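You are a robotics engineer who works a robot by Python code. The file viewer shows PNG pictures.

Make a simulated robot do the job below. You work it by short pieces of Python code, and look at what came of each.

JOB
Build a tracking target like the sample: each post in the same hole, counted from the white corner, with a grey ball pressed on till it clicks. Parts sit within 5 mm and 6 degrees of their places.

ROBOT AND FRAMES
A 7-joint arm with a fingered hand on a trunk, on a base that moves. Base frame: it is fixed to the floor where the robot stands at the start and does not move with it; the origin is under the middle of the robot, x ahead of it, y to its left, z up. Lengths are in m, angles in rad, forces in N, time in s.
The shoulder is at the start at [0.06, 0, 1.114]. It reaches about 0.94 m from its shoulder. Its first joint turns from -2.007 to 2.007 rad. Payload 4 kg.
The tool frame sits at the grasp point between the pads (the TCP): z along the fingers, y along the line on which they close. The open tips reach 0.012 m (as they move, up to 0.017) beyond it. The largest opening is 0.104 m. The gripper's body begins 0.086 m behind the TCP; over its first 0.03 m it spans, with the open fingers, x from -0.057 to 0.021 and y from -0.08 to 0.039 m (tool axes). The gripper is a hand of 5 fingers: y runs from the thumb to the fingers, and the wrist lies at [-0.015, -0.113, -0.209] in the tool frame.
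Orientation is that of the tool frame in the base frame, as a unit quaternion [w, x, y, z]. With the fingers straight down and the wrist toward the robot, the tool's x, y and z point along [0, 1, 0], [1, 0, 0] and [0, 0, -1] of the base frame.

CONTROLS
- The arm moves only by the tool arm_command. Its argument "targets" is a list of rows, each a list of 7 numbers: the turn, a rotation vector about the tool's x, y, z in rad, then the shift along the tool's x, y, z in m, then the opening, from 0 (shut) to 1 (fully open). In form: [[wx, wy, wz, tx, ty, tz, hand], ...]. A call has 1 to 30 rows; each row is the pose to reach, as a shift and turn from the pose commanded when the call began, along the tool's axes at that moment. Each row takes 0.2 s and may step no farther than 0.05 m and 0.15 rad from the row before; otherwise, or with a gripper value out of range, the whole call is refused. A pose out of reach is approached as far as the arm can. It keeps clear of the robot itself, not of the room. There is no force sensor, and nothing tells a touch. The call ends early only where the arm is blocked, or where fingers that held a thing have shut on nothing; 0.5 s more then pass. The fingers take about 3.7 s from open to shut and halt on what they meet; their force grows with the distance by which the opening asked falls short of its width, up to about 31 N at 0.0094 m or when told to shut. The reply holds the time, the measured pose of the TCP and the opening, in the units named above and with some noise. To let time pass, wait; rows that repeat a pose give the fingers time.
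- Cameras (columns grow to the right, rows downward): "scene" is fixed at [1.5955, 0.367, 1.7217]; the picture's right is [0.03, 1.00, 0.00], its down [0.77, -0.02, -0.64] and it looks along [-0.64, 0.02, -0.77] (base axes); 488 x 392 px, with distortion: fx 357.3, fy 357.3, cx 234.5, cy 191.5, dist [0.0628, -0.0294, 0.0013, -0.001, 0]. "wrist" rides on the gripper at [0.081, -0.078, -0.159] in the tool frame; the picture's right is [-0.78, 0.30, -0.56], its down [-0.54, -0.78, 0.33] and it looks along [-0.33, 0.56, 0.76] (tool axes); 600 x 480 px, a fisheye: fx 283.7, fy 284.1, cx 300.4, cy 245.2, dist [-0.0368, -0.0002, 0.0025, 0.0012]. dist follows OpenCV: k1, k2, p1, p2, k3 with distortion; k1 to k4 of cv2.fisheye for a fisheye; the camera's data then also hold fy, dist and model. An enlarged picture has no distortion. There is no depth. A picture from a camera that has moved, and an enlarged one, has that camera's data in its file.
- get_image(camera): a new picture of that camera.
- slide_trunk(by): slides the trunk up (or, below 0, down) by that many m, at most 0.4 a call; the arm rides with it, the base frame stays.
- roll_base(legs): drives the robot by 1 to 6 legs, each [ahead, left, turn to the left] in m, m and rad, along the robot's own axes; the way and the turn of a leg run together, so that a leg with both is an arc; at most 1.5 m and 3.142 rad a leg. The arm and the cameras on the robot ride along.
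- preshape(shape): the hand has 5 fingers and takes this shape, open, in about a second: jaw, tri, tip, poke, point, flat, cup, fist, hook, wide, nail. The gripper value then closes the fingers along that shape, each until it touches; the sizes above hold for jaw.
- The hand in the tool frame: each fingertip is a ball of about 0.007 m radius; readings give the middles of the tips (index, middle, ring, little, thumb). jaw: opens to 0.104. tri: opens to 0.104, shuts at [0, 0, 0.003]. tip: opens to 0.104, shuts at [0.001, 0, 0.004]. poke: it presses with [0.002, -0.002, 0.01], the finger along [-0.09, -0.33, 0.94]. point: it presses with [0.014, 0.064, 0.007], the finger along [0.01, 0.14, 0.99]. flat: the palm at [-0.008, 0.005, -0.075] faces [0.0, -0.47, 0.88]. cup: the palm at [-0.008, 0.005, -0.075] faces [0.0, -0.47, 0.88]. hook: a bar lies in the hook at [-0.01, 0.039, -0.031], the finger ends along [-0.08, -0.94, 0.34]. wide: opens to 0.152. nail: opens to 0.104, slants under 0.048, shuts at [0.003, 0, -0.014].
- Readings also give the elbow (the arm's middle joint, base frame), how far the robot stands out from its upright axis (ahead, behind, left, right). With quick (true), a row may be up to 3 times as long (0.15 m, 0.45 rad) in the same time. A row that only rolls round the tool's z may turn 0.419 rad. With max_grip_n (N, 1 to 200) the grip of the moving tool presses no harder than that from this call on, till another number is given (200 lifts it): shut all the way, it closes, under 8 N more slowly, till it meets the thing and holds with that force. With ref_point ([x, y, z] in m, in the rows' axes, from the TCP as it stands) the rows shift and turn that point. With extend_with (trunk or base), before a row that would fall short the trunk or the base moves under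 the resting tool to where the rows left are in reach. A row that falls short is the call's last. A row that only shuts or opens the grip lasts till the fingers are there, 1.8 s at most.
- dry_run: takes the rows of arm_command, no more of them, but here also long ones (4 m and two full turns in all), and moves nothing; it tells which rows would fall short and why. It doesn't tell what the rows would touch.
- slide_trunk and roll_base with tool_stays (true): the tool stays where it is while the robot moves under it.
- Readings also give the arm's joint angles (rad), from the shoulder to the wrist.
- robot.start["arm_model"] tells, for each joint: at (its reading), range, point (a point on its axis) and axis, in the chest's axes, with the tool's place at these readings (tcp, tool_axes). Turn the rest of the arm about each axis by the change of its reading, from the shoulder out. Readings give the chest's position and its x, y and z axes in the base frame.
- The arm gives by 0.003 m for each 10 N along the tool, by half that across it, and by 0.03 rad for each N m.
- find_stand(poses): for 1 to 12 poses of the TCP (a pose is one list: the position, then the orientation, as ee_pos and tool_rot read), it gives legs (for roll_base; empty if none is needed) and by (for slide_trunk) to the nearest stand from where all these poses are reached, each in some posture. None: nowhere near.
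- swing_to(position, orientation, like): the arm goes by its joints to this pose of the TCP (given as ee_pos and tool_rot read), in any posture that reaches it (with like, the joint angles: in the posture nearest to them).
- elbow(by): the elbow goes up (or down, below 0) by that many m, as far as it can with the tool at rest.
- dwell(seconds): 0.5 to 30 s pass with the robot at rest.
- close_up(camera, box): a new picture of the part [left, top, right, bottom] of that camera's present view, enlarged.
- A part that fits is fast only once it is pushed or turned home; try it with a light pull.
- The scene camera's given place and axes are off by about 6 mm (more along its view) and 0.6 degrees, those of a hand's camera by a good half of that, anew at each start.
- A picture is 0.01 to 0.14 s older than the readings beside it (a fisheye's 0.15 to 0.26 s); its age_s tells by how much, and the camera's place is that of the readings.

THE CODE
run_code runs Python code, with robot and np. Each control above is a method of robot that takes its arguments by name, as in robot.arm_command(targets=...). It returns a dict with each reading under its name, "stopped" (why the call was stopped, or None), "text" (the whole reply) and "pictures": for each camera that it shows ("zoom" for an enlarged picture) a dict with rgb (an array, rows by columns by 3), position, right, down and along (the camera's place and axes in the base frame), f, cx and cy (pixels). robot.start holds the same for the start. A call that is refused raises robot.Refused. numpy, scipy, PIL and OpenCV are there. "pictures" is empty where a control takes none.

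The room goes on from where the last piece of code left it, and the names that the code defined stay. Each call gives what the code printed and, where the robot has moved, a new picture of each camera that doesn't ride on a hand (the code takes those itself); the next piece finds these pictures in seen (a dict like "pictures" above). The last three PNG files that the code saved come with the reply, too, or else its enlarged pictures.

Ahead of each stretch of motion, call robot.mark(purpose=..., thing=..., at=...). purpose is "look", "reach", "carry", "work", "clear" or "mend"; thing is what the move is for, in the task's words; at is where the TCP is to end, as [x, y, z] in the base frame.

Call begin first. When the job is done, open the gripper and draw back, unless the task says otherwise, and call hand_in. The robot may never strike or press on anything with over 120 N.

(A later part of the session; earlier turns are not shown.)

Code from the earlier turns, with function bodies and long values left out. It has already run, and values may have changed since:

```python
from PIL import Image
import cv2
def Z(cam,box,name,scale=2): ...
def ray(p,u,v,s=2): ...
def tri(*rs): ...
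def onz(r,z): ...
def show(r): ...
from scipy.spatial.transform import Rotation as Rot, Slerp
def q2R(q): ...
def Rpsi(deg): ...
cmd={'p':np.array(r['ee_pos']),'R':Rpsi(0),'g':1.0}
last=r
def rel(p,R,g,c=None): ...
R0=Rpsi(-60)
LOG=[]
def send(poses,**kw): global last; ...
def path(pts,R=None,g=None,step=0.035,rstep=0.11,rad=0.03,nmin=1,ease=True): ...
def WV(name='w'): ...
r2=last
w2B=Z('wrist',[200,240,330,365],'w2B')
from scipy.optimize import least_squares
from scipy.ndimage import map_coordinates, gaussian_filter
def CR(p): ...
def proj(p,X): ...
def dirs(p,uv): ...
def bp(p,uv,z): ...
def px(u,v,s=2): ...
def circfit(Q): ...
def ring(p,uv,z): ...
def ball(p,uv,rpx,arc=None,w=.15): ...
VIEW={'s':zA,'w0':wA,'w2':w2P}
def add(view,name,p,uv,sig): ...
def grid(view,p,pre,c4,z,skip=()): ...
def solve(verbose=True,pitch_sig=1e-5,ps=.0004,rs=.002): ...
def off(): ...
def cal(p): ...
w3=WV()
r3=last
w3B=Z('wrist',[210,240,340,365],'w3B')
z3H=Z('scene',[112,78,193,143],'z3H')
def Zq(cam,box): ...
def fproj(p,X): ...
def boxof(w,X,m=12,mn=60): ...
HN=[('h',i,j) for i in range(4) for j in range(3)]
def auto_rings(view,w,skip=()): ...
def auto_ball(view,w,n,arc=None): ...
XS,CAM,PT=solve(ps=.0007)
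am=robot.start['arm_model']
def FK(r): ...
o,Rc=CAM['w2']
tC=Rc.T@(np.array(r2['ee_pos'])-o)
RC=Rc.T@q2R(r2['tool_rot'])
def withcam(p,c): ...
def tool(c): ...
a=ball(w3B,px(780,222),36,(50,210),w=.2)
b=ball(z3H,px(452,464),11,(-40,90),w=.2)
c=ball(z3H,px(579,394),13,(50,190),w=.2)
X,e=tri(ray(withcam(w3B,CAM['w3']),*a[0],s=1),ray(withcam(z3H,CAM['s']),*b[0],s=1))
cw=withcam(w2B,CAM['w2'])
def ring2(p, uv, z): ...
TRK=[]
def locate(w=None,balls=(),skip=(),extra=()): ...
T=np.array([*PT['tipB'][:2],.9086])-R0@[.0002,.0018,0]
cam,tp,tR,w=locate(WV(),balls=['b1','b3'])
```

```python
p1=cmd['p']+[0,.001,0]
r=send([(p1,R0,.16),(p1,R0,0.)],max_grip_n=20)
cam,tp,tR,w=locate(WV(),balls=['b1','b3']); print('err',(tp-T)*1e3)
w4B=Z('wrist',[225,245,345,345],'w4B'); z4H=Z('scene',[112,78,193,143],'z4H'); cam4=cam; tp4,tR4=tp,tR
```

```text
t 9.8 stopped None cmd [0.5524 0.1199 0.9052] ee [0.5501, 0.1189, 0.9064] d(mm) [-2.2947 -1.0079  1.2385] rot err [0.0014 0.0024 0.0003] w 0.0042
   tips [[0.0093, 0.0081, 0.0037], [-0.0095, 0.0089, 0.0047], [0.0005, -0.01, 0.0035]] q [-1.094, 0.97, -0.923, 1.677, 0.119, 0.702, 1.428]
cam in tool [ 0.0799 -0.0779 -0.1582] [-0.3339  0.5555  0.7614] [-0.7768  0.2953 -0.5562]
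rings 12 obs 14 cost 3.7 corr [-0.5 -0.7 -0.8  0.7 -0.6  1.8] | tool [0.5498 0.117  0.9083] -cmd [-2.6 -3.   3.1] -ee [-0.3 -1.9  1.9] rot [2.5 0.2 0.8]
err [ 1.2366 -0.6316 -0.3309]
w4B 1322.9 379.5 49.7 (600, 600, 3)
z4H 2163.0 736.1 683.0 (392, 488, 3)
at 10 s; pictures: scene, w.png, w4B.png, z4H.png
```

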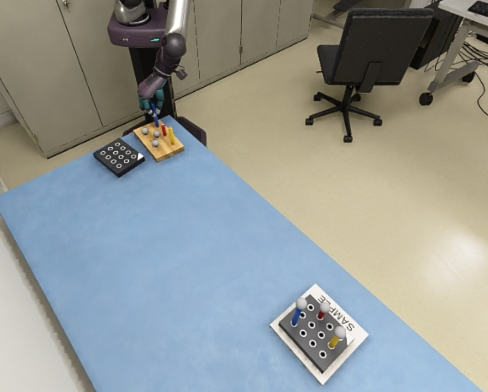

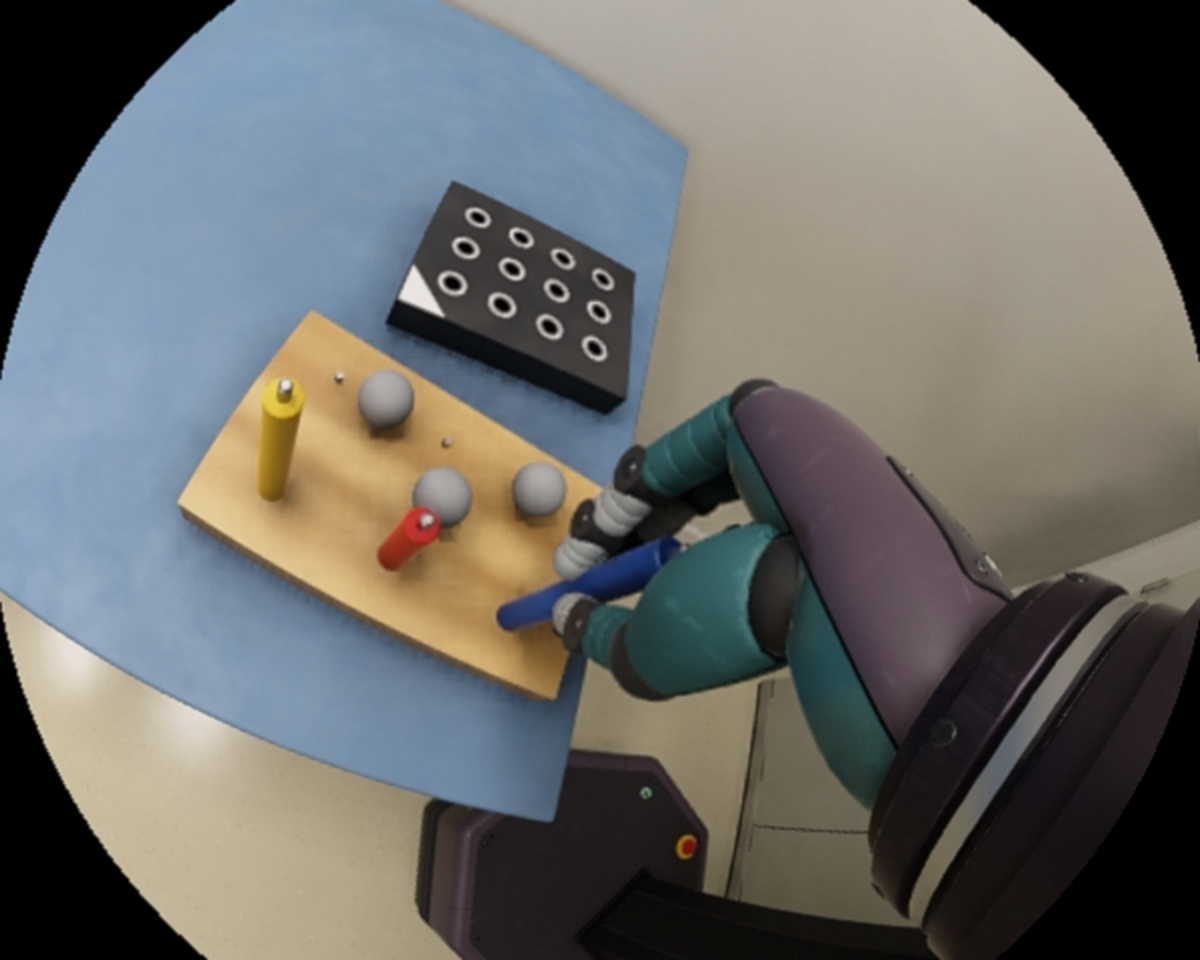

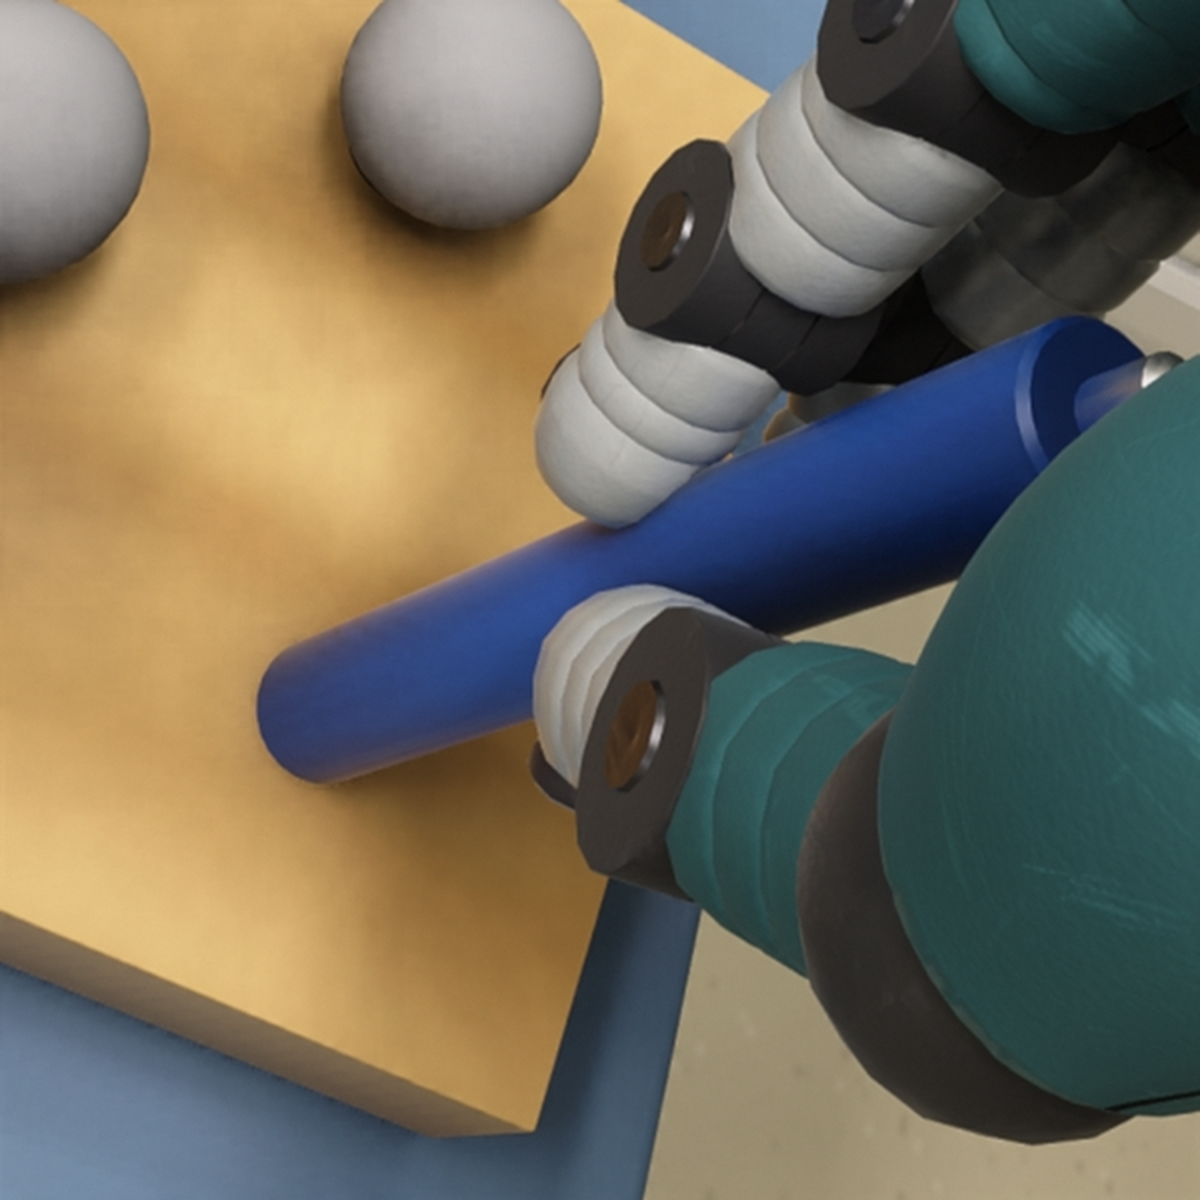

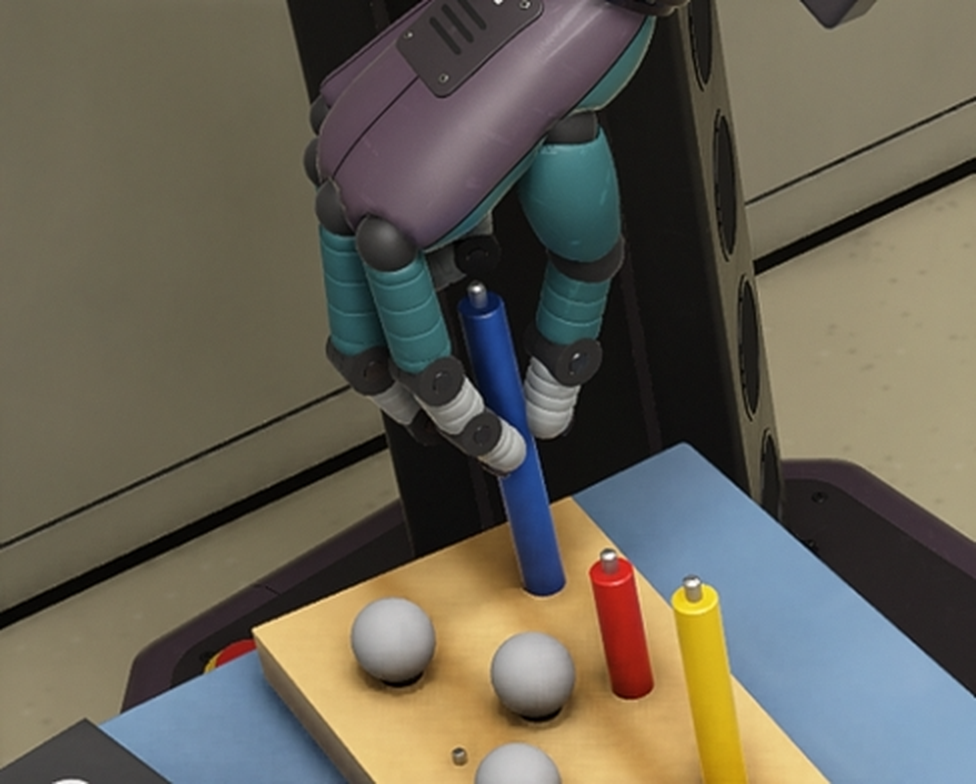

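```python
HB,HY,HR=PT[('h',3,2)],PT[('h',0,1)],PT[('h',2,0)]; print(HB,HY,HR)
ZT=.8433
dlt=HB-np.r_[PT['tipB'][:2],ZT]; c0=cmd['p'].copy()
robot.mark(purpose='carry',thing='blue post',at=(tp+dlt).tolist())
ps=[(c0+[0,0,h],R0,0.) for h in (.004,.011,.021)]
sv=dict(cmd); cmd['p']=ps[-1][0]
ps+=path([c0+[0,0,.075],c0+dlt+[0,0,.07],c0+dlt+[0,0,.04]],step=.022); cmd.update(sv)
r=send(ps)
cam,tp,tR,w=locate(WV())
w5B=Z('wrist',[200,245,345,365],'w5B'); z5H=Z('scene',[62,105,143,170],'z5H')
```

```text
[ 0.69   -0.0542  0.8469] [0.7311 0.0313 0.8469] [0.6678 0.0091 0.8469]
t 13.8 stopped None cmd [ 0.6927 -0.0504  0.9488] ee [0.6906, -0.0535, 0.9511] d(mm) [-2.145  -3.0692  2.345 ] rot err [ 0.0005 -0.0019  0.0003] w 0.004
   tips [[0.0086, 0.0058, 0.0025], [-0.0074, 0.011, 0.0047], [-0.0003, -0.0092, 0.0024]] q [-0.525, 1.018, -0.841, 1.276, 0.159, 0.735, 1.052]
cam in tool [ 0.0823 -0.0777 -0.157 ] [-0.3338  0.5552  0.7617] [-0.7765  0.2962 -0.5561]
rings 11 obs 11 cost 0.7 corr [-1.2 -0.6  1.  -0.6  1.5  1.5] | tool [ 0.6914 -0.0544  0.9537] -cmd [-1.3 -3.9  5. ] -ee [ 0.8 -0.9  2.6] rot [ 0.8 -1.6  0.9]
w5B 1051.2 420.8 49.7 (600, 600, 3)
z5H 2165.7 1034.5 520.8 (392, 488, 3)
at 14 s; pictures: scene, w.png, w5B.png, z5H.png
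```

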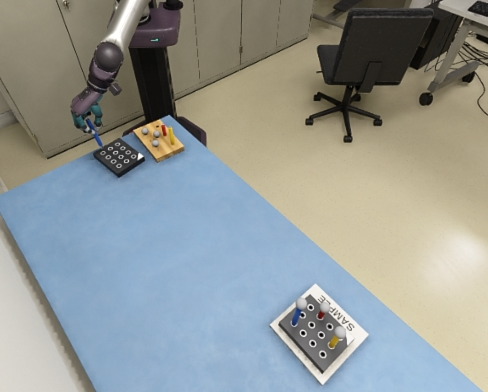

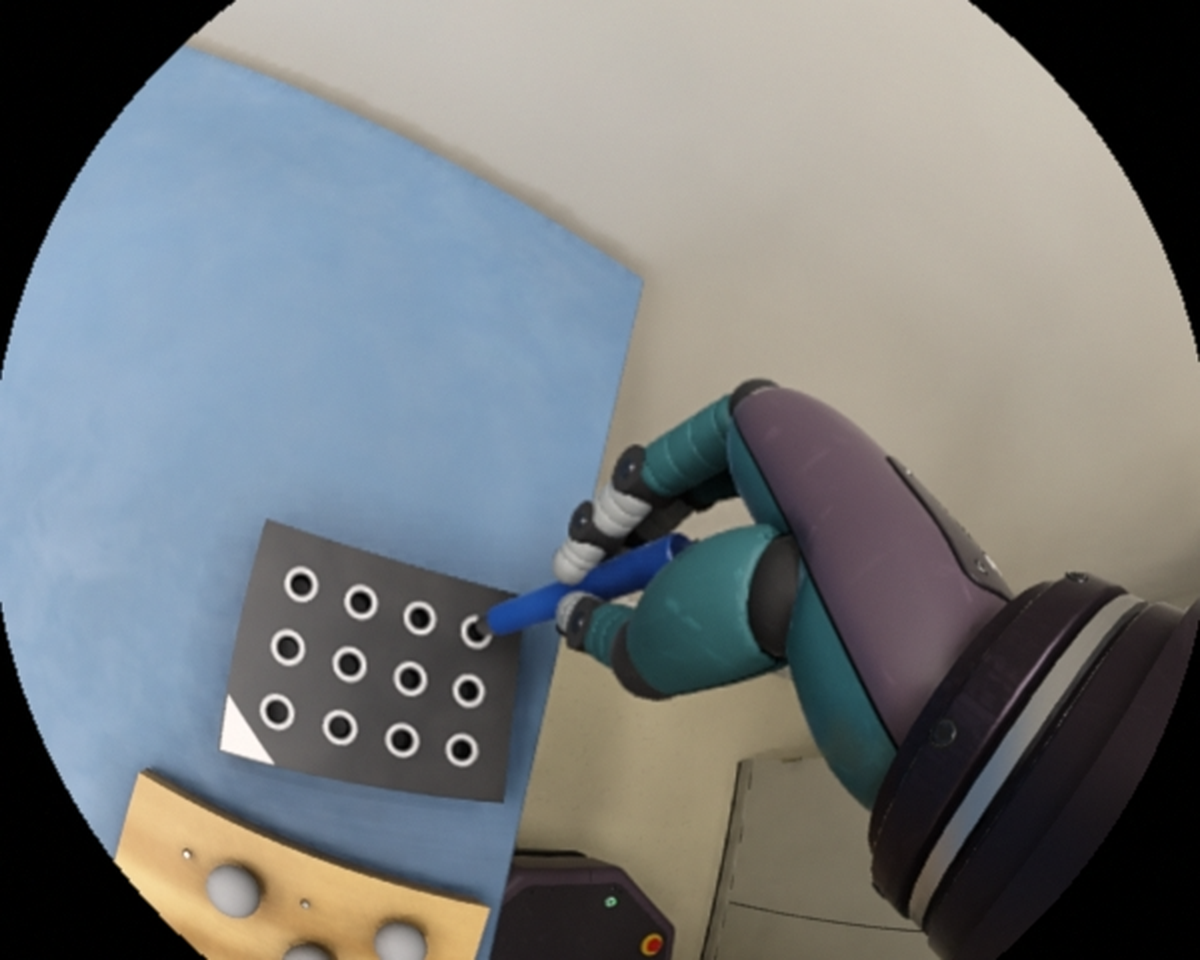

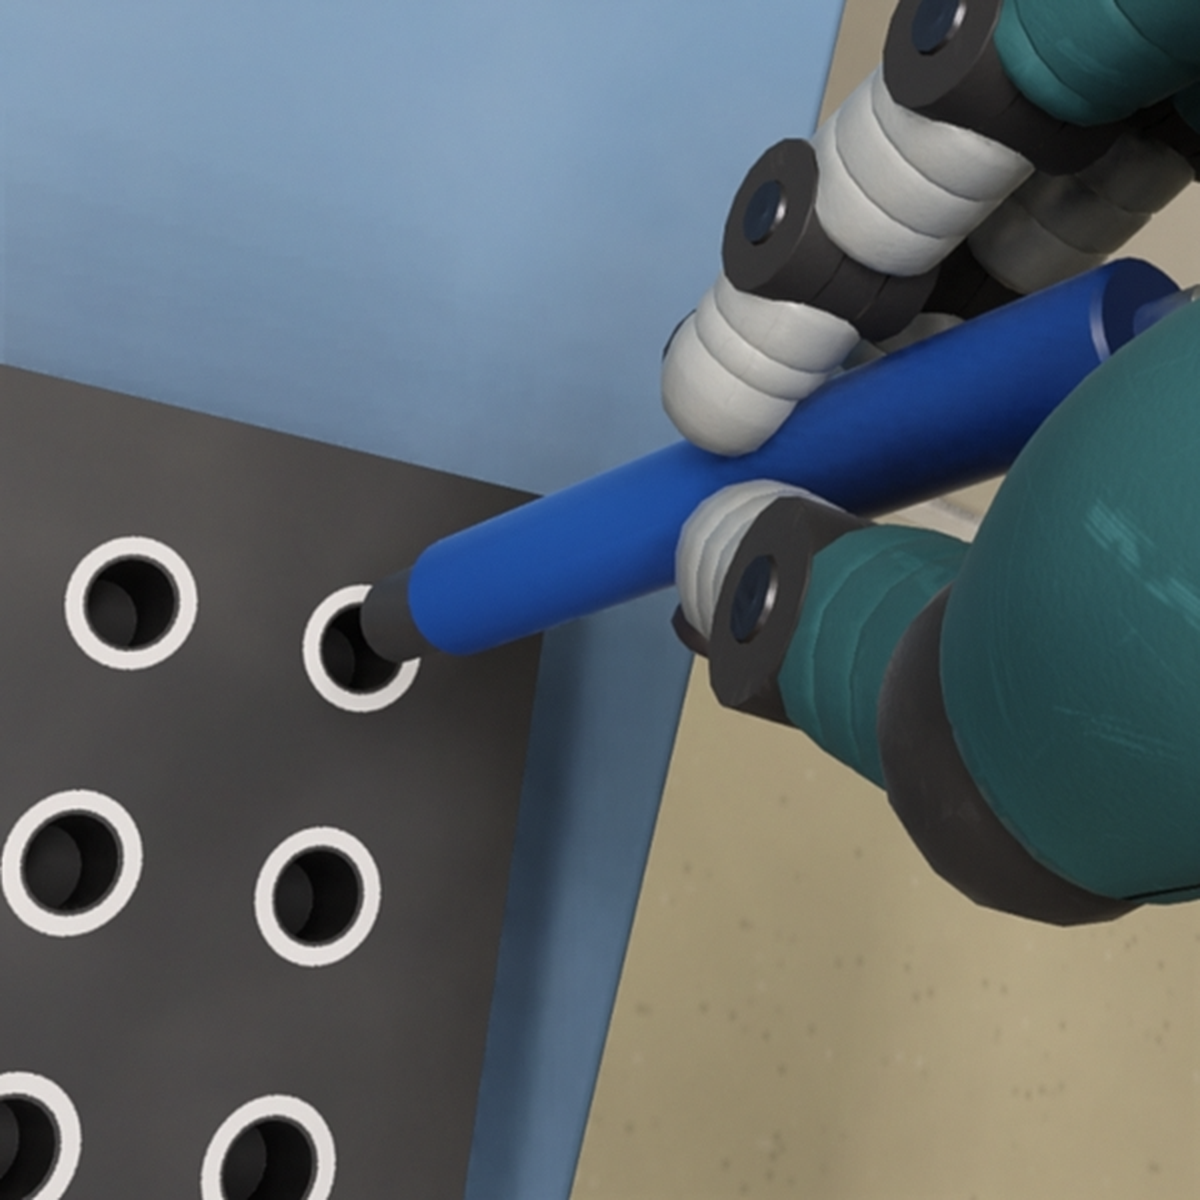

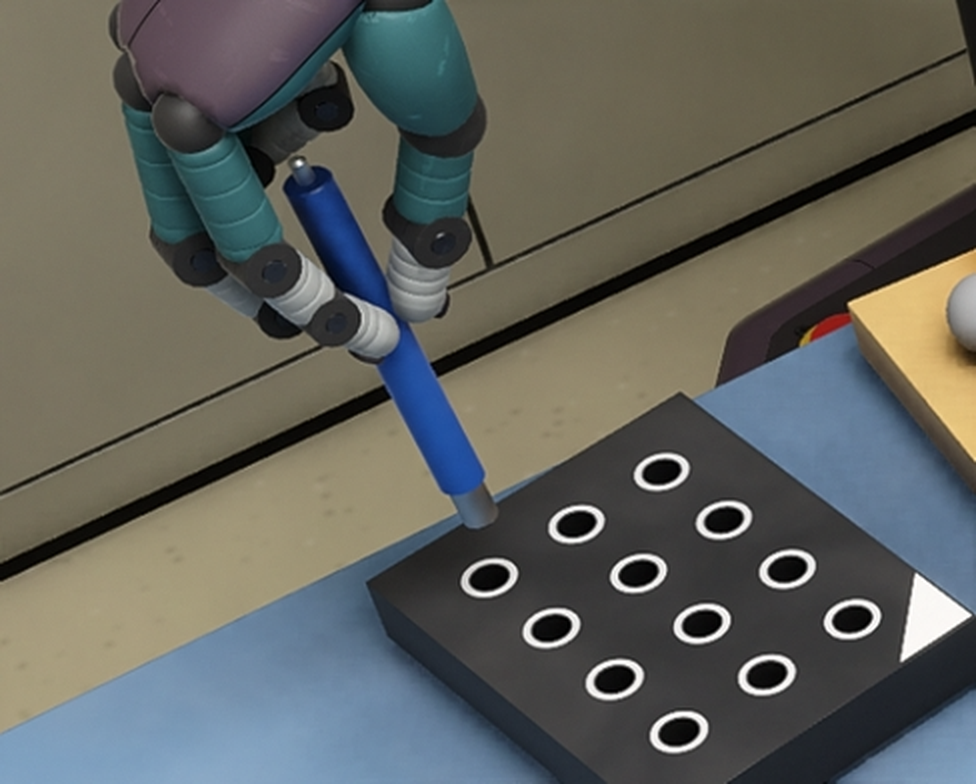

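```python
def sc(p): return withcam(p,CAM['s'])
def colmask(p,col):
    h=cv2.cvtColor(p['rgb'],cv2.COLOR_RGB2HSV).astype(float); H,S,V=h[...,0]*2,h[...,1]/255,h[...,2]
    if col=='B': return (abs(H-220)<16)&(S>.55)&(V>25)
    if col=='Y': return (abs(H-48)<10)&(S>.62)&(V>40)
    if col=='R': return ((H<16)|(H>345))&(S>.55)&(V>30)
def fitpost(views,col,A,B,L,tipray=None,name='fit'):
    # A top of stud, B shoulder at the foot; views are calibrated pictures
    A=np.array(A,float);B=np.array(B,float)
    for it,wd in enumerate((.004,.002,.001)):
        u=(A-B)/np.linalg.norm(A-B); E=[]
        for k,p in enumerate(views):
            m=colmask(p,col).astype(float); im=gaussian_filter(p['rgb'].astype(float),(.5,.5,0))
            for s in np.arange(.002,L-.002,.001):
                C=B+u*s; v=C-p['position']; n=np.cross(u,v); n/=np.linalg.norm(n)
                for sg in(1,-1):
                    X=C+np.outer(sg*np.linspace(.0065-wd,.0065+wd,41),n); q=proj(p,X)
                    if q.min()<1 or (q.max(0)>np.array(m.shape[::-1])-2).any(): continue
                    mm=map_coordinates(m,[q[:,1],q[:,0]],order=1)
                    if mm[:3].min()<.9 or mm[-2:].max()>.3: continue
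                    if it<2: j=np.argmax(mm<.5)
                    else:
                        vv=np.array([map_coordinates(im[...,c],[q[:,1],q[:,0]],order=1) for c in range(3)]); gr=np.linalg.norm(np.gradient(vv,axis=1),axis=0)**3; j=int(round((gr*np.arange(41)).sum()/gr.sum()))
                    d=X[j]-p['position']; E.append((k,p['position'],d/np.linalg.norm(d),sg,q[j]))
        K=np.array([e[0] for e in E]);O=np.array([e[1] for e in E]);D=np.array([e[2] for e in E]);SG=np.array([e[3] for e in E])
        def un(x): uu=np.array([x[3],x[4],1.]); return x[:3],uu/np.linalg.norm(uu)
        def f(x):
            b,uu=un(x); n=np.cross(uu,D); n/=np.linalg.norm(n,axis=1)[:,None]
            res=(SG*((O-b)*n).sum(1)-.0065-x[5+K])/1e-4
            a=b+uu*(L+.0068); ex=np.cross(a-tipray[0],tipray[1])/2e-4 if tipray is not None else [(b[2]-B[2])/1e-3]
            return np.r_[res,ex,x[5:]/1e-4]
        s=least_squares(f,[*B,u[0]/u[2],u[1]/u[2],*np.zeros(len(views))],loss='cauchy',f_scale=(6,2,1)[it],x_scale=1e-3); B,u=un(s.x); A=B+u*(L+.0068)
    ok=abs(f(s.x)[:len(E)])<2
    print('post foot',B,'axis',u,'tilt deg %.1f'%np.degrees(np.arccos(u[2])),'inliers',[(int((ok&(K==k)).sum()),int((K==k).sum())) for k in range(len(views))],'dr',s.x[5:]*1e3)
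    ims=[]
    for k,p in enumerate(views):
        im=cv2.resize(p['rgb'],None,fx=2,fy=2,interpolation=cv2.INTER_CUBIC)
        for e,o in zip(E,ok):
            if e[0]==k: cv2.circle(im,tuple(int(round(v)) for v in e[4]*2+.5),1,(0,255,0) if o else (255,0,255),-1)
        e1=np.cross(u,[1,0,0]);e1/=np.linalg.norm(e1);e2=np.cross(u,e1);a=np.linspace(0,2*np.pi,40)
        for h,rr in((0,.0065),(L,.006),(-PIN,.005),(L+.0068,.0015)):
            cv2.polylines(im,[np.int32((proj(p,B+u*h+rr*(np.outer(np.cos(a),e1)+np.outer(np.sin(a),e2)))*2+.5).round())],True,(255,128,0),1)
        Image.fromarray(im).save(f'{name}{k}.png')
    return B,u
PIN=.014
tr=ray(sc(z5H),297,159)
A,e=tri(tr,ray(withcam(w5B,cam),1215,310)); B,e2=tri(ray(sc(z5H),463,480),ray(withcam(w5B,cam),462,595)); print(A,e,B,e2,np.linalg.norm(A-B))
B,u=fitpost([sc(z5H),withcam(w5B,cam)],'B',A,B,.105,tr)
print('in tool',tR.T@(B-tp),tR.T@u)
```

```text
[ 0.6908 -0.062   0.9999] [0.25, 0.25] [ 0.6929 -0.0502  0.8878] [0.49, 0.49] 0.11267871215085903
post foot [ 0.6931 -0.0499  0.8884] axis [-0.0219 -0.1109  0.9936] tilt deg 6.5 inliers [(100, 108), (92, 121)] dr [-0.1398 -0.0934]
in tool [ 0.0036 -0.003   0.0654] [-0.0727  0.0851 -0.9937]
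at 14 s; pictures: fit0.png, fit1.png
```

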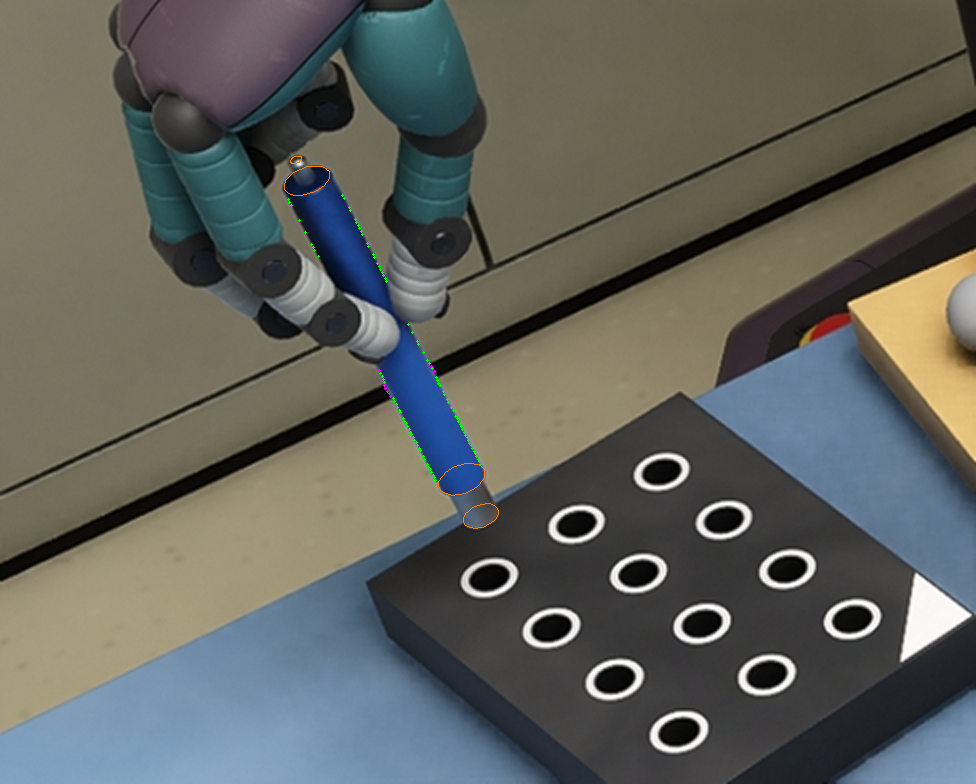

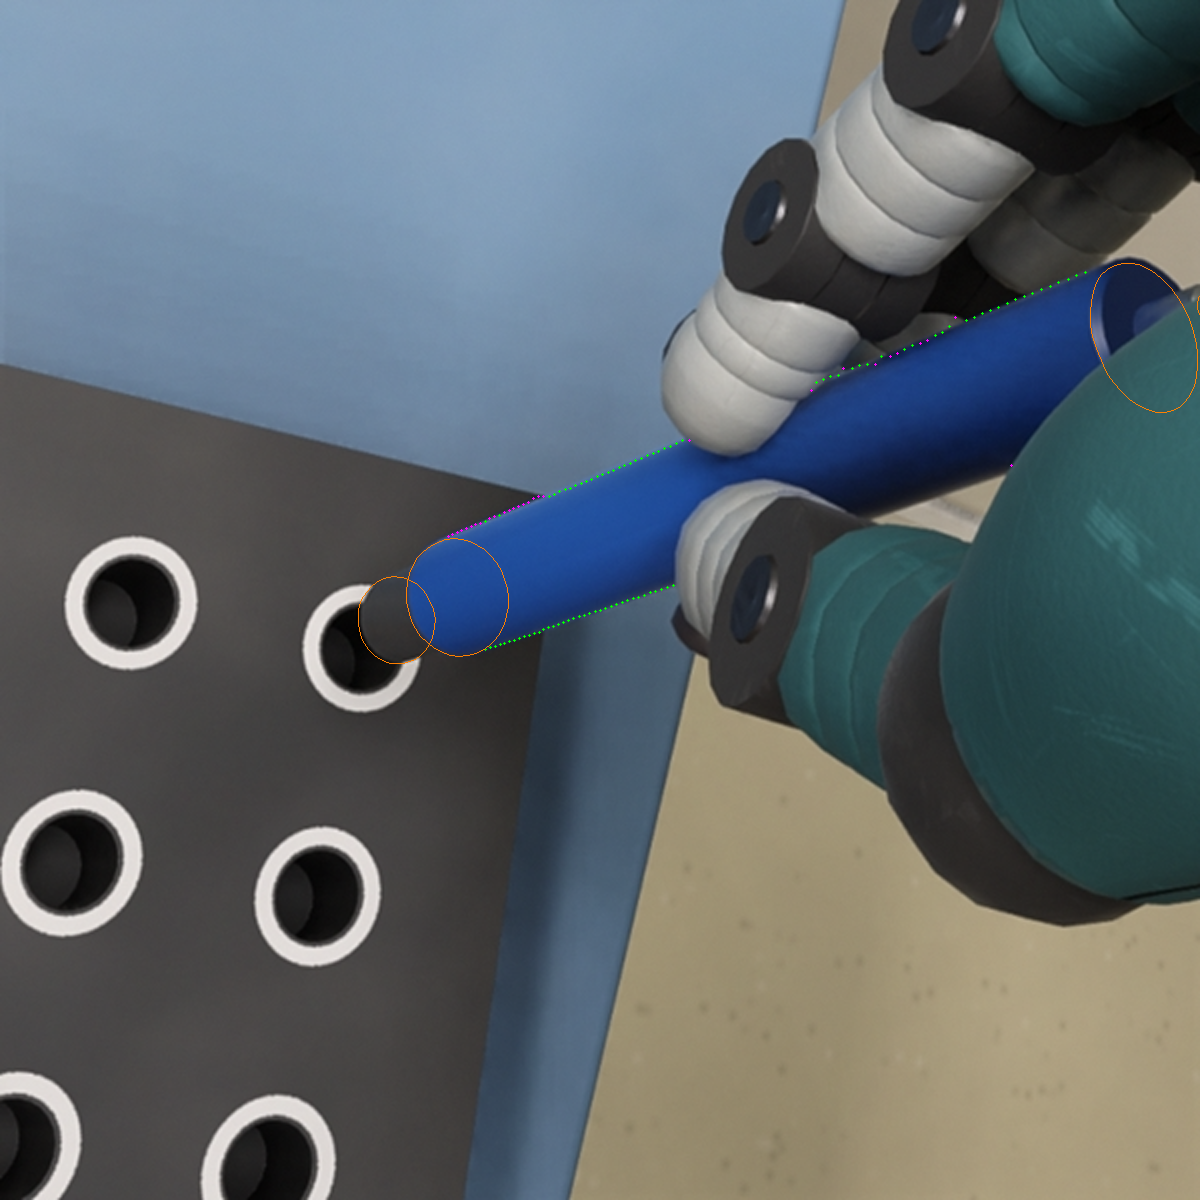

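```python
def align(B,u,target):
    ax=np.cross(u,[0,0,1.]); s=np.linalg.norm(ax); dR=Rot.from_rotvec(ax/max(s,1e-9)*np.arcsin(s)).as_matrix()
    return cmd['p']+(target+dR@(tp-B))-tp, dR@cmd['R']
def sbox(X):
    q=fproj(sc(robot.start['pictures']['scene']),X)[0]; return [round(q[0]-40),round(q[1]-32),round(q[0]-40)+81,round(q[1]-32)+65]
def seepost(col,L,Bt,ut,**kw):
    global cam,tp,tR,w,vs,vw
    cam,tp,tR,w=locate(**kw); B=tp+tR@Bt; u=tR@ut
    vs=sc(Zq('scene',sbox(B+u*L*.4))); vw=withcam(Zq('wrist',[215,245,345,355]),cam)
    B,u=fitpost([vs,vw],col,B+u*(L+.0068),B,L); print('in tool',tR.T@(B-tp),tR.T@u); return B,u
Bt,ut=tR.T@(B-tp),tR.T@u
p1,R1=align(B,u,HB+[0,0,PIN+.005])
r=send(path([p1+[0,0,.006],p1],R=R1,nmin=5))
B,u=seepost('B',.105,Bt,ut); print('pin end - hole (mm)',(B-u*PIN-HB)*1e3)
```

```text
t 15.3 stopped None cmd [ 0.6911 -0.0475  0.9264] ee [0.6895, -0.0489, 0.9285] d(mm) [-1.5611 -1.4439  2.1108] rot err [-0.0019 -0.0025 -0.0004] w 0.004
   tips [[0.0098, 0.0099, 0.0033], [-0.0098, -0.0002, -0.0004], [0.0039, -0.0031, 0.0006]] q [-0.592, 1.115, -0.901, 1.26, 0.11, 0.744, 1.131]
rings 12 obs 12 cost 0.4 corr [-0.6 -1.  -0.9  0.4 -1.  -0.1] | tool [ 0.6894 -0.051   0.9308] -cmd [-1.6 -3.6  4.4] -ee [-0.1 -2.1  2.3] rot [ 0.1 -2.1  1.3]
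post foot [ 0.6762 -0.0482  0.8653] axis [ 0.2464 -0.0436  0.9682] tilt deg 14.5 inliers [(17, 26), (18, 18)] dr [ 0.0301 -0.0006]
in tool [-0.0052 -0.0147  0.065 ] [ 0.1211  0.2445 -0.962 ]
pin end - hole (mm) [-17.2562   6.674    4.8488]
at 15 s; pictures: scene, fit0.png, fit1.png
```

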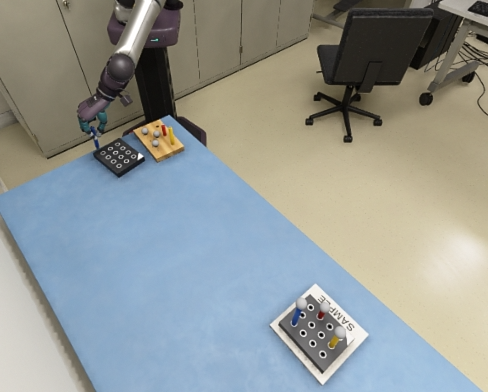

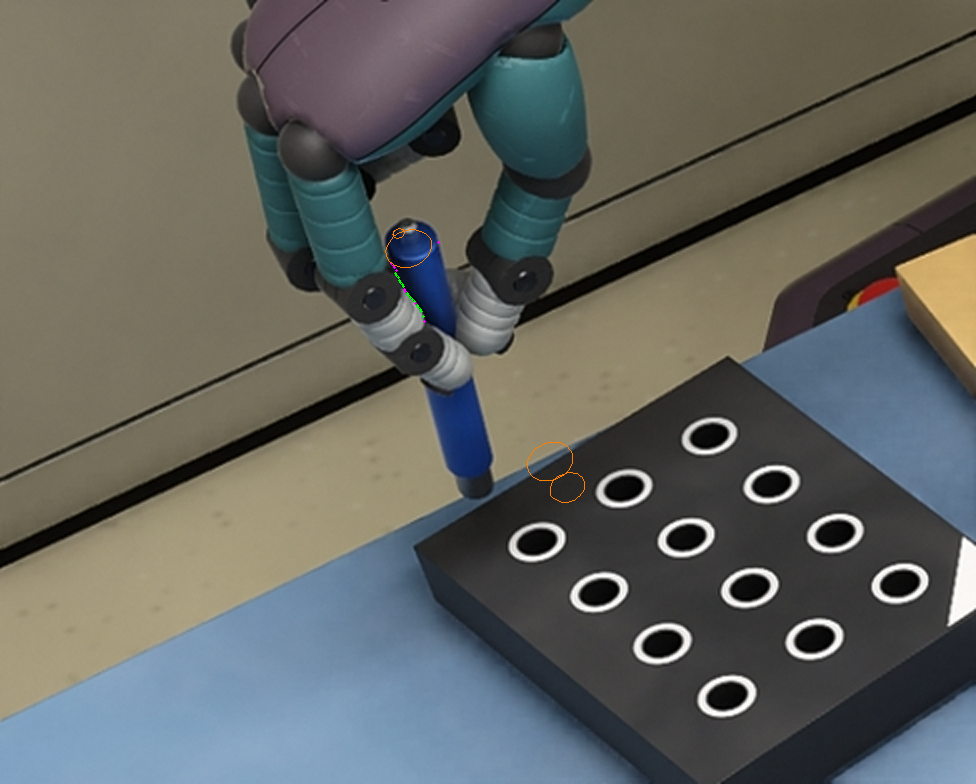

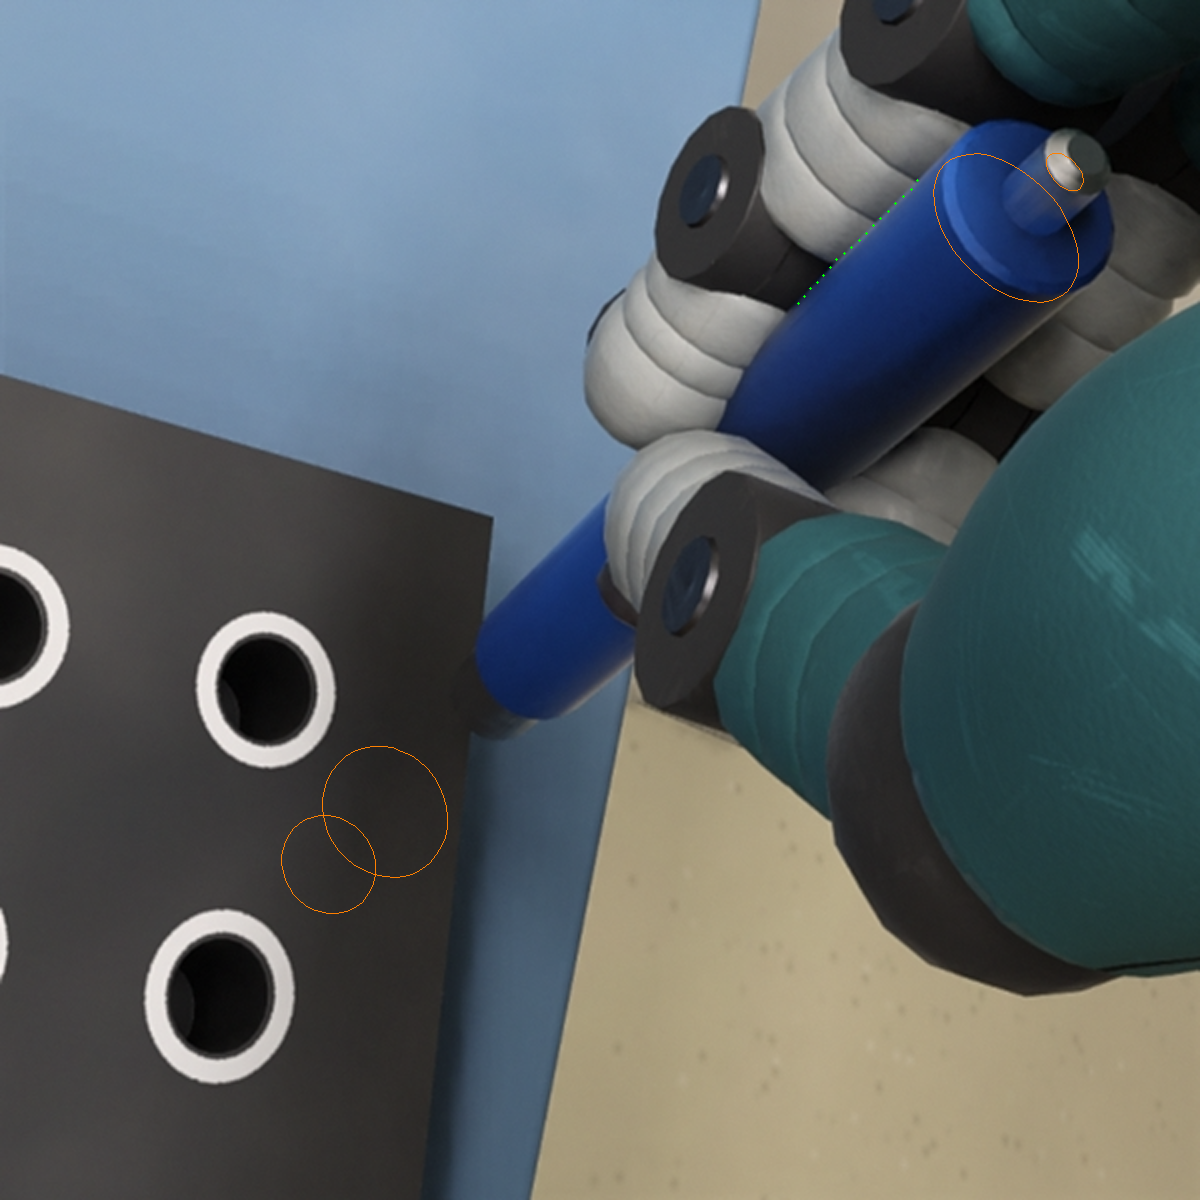

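```python
cam,tp,tR,w=locate(WV())
vs=sc(Z('scene',sbox(tp-[0,0,.02]),'a')); vw=withcam(Z('wrist',[235,245,345,345],'b'),cam)
```

```text
cam in tool [ 0.0801 -0.0774 -0.1586] [-0.3335  0.5549  0.7622] [-0.7748  0.2993 -0.5569]
rings 12 obs 12 cost 0.4 corr [-0.6 -1.  -0.9  0.4 -1.  -0.1] | tool [ 0.6894 -0.051   0.9308] -cmd [-1.6 -3.6  4.4] -ee [-0.1 -2.1  2.3] rot [ 0.1 -2.1  1.3]
a 2165.7 1058.3 508.9 (392, 488, 3)
b 1450.3 358.3 27.7 (600, 600, 3)
at 15 s; pictures: w.png, a.png, b.png
```

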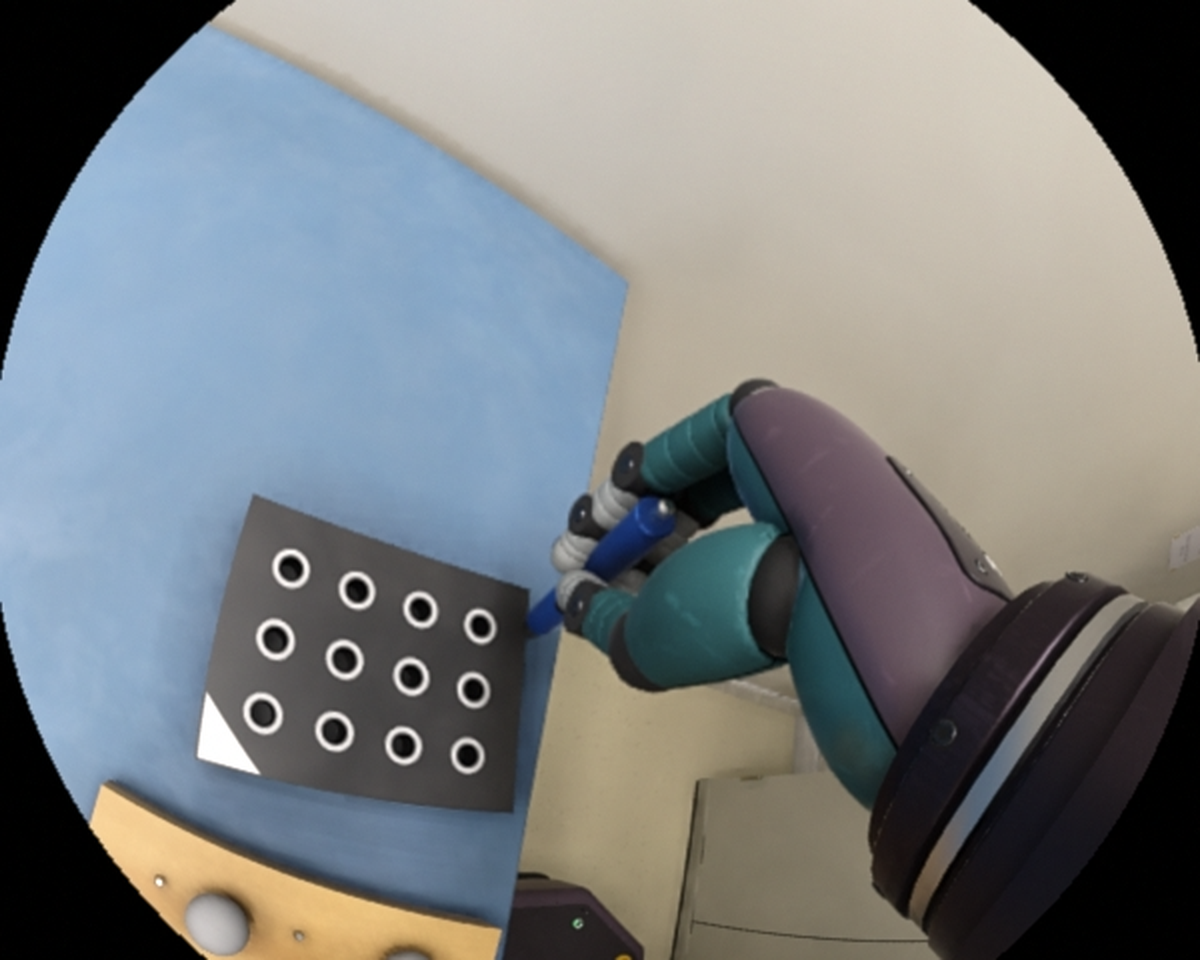

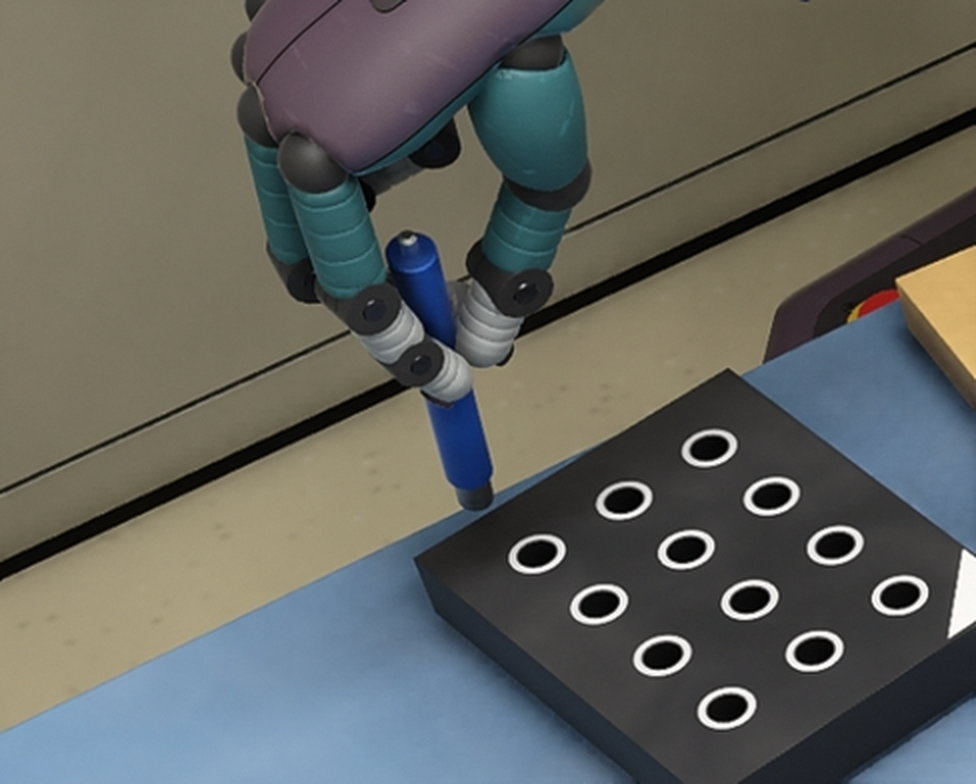

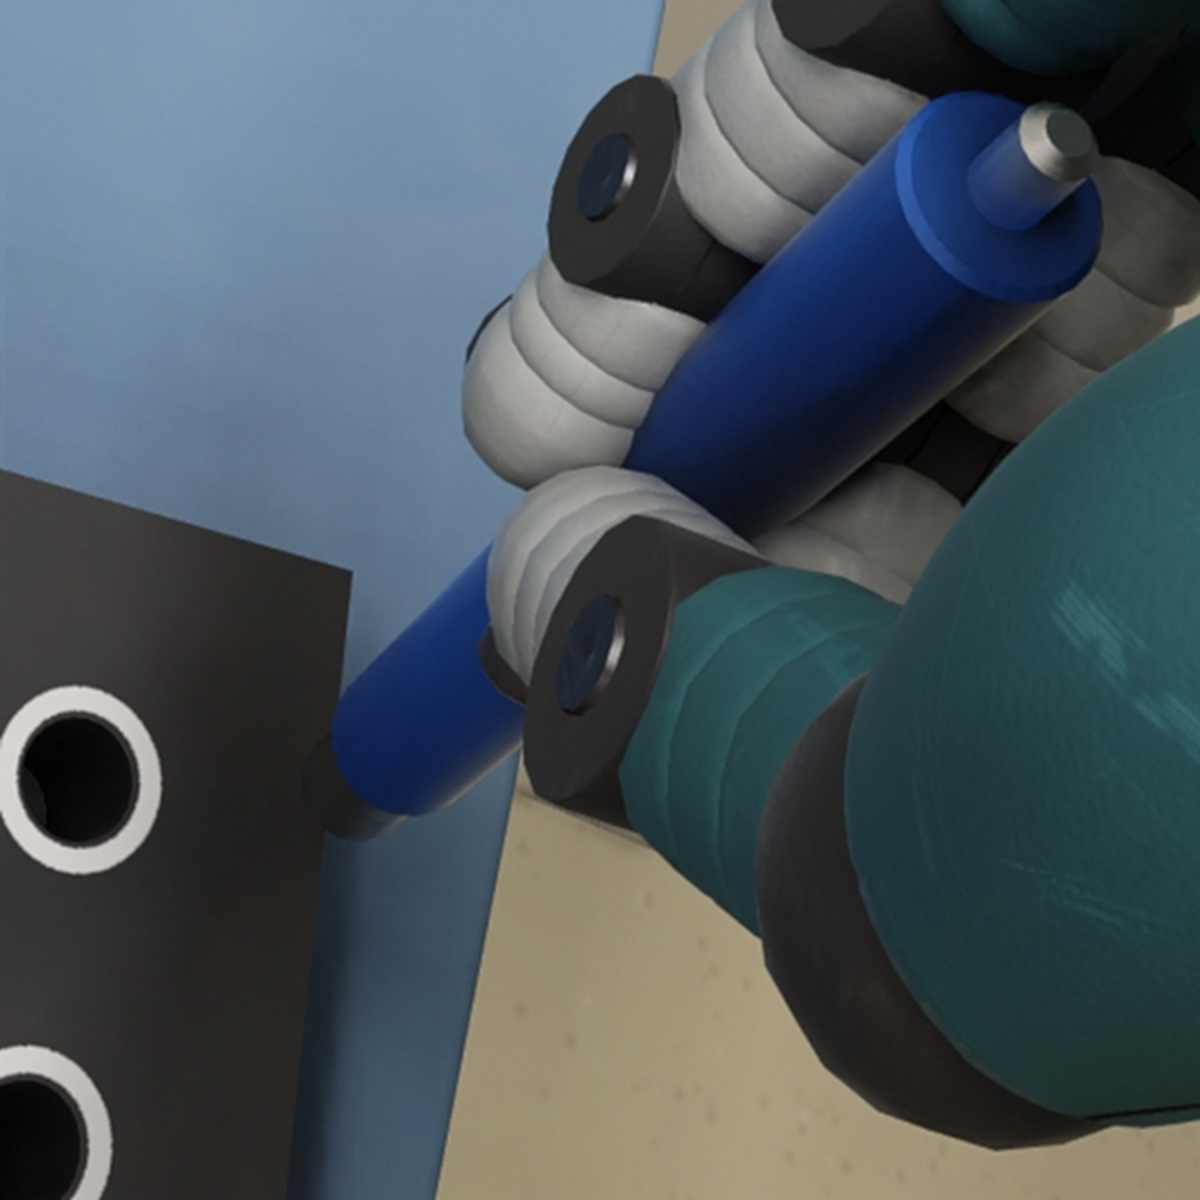

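```python
A,e=tri(ray(vs,407,236),ray(vw,1068,132)); B,e2=tri(ray(vs,469,470),ray(vw,405,740)); print(A,e,B,e2,np.linalg.norm(A-B))
B,u=fitpost([vs,vw],'B',A,B,.105,ray(vw,1068,132))
print('in tool',tR.T@(B-tp),tR.T@u,'pin end',B-u*PIN-HB)
for i in (0,1,4):
    X=tp+tR@last['fingertips'][i]; print(i,'dist to axis',np.linalg.norm(np.cross(X-B,u)),'along',(X-B)@u)
```

```text
[ 0.7048 -0.0495  0.978 ] [0.52, 0.52] [ 0.6795 -0.0689  0.87  ] [0.11, 0.11] 0.11260175748114852
post foot [ 0.6801 -0.0687  0.8714] axis [0.2209 0.1724 0.96  ] tilt deg 16.3 inliers [(41, 44), (10, 12)] dr [-0.1227 -0.1295]
in tool [-0.0125  0.0054  0.0612] [ 0.207   0.0451 -0.9773] pin end [-0.013  -0.0169  0.011 ]
0 dist to axis 0.010017593542552532 along 0.061401035279270696
1 dist to axis 0.013083503748550277 along 0.06050408236585217
4 dist to axis 0.01187050130604472 along 0.06223175006373779
at 15 s; pictures: fit0.png, fit1.png
```

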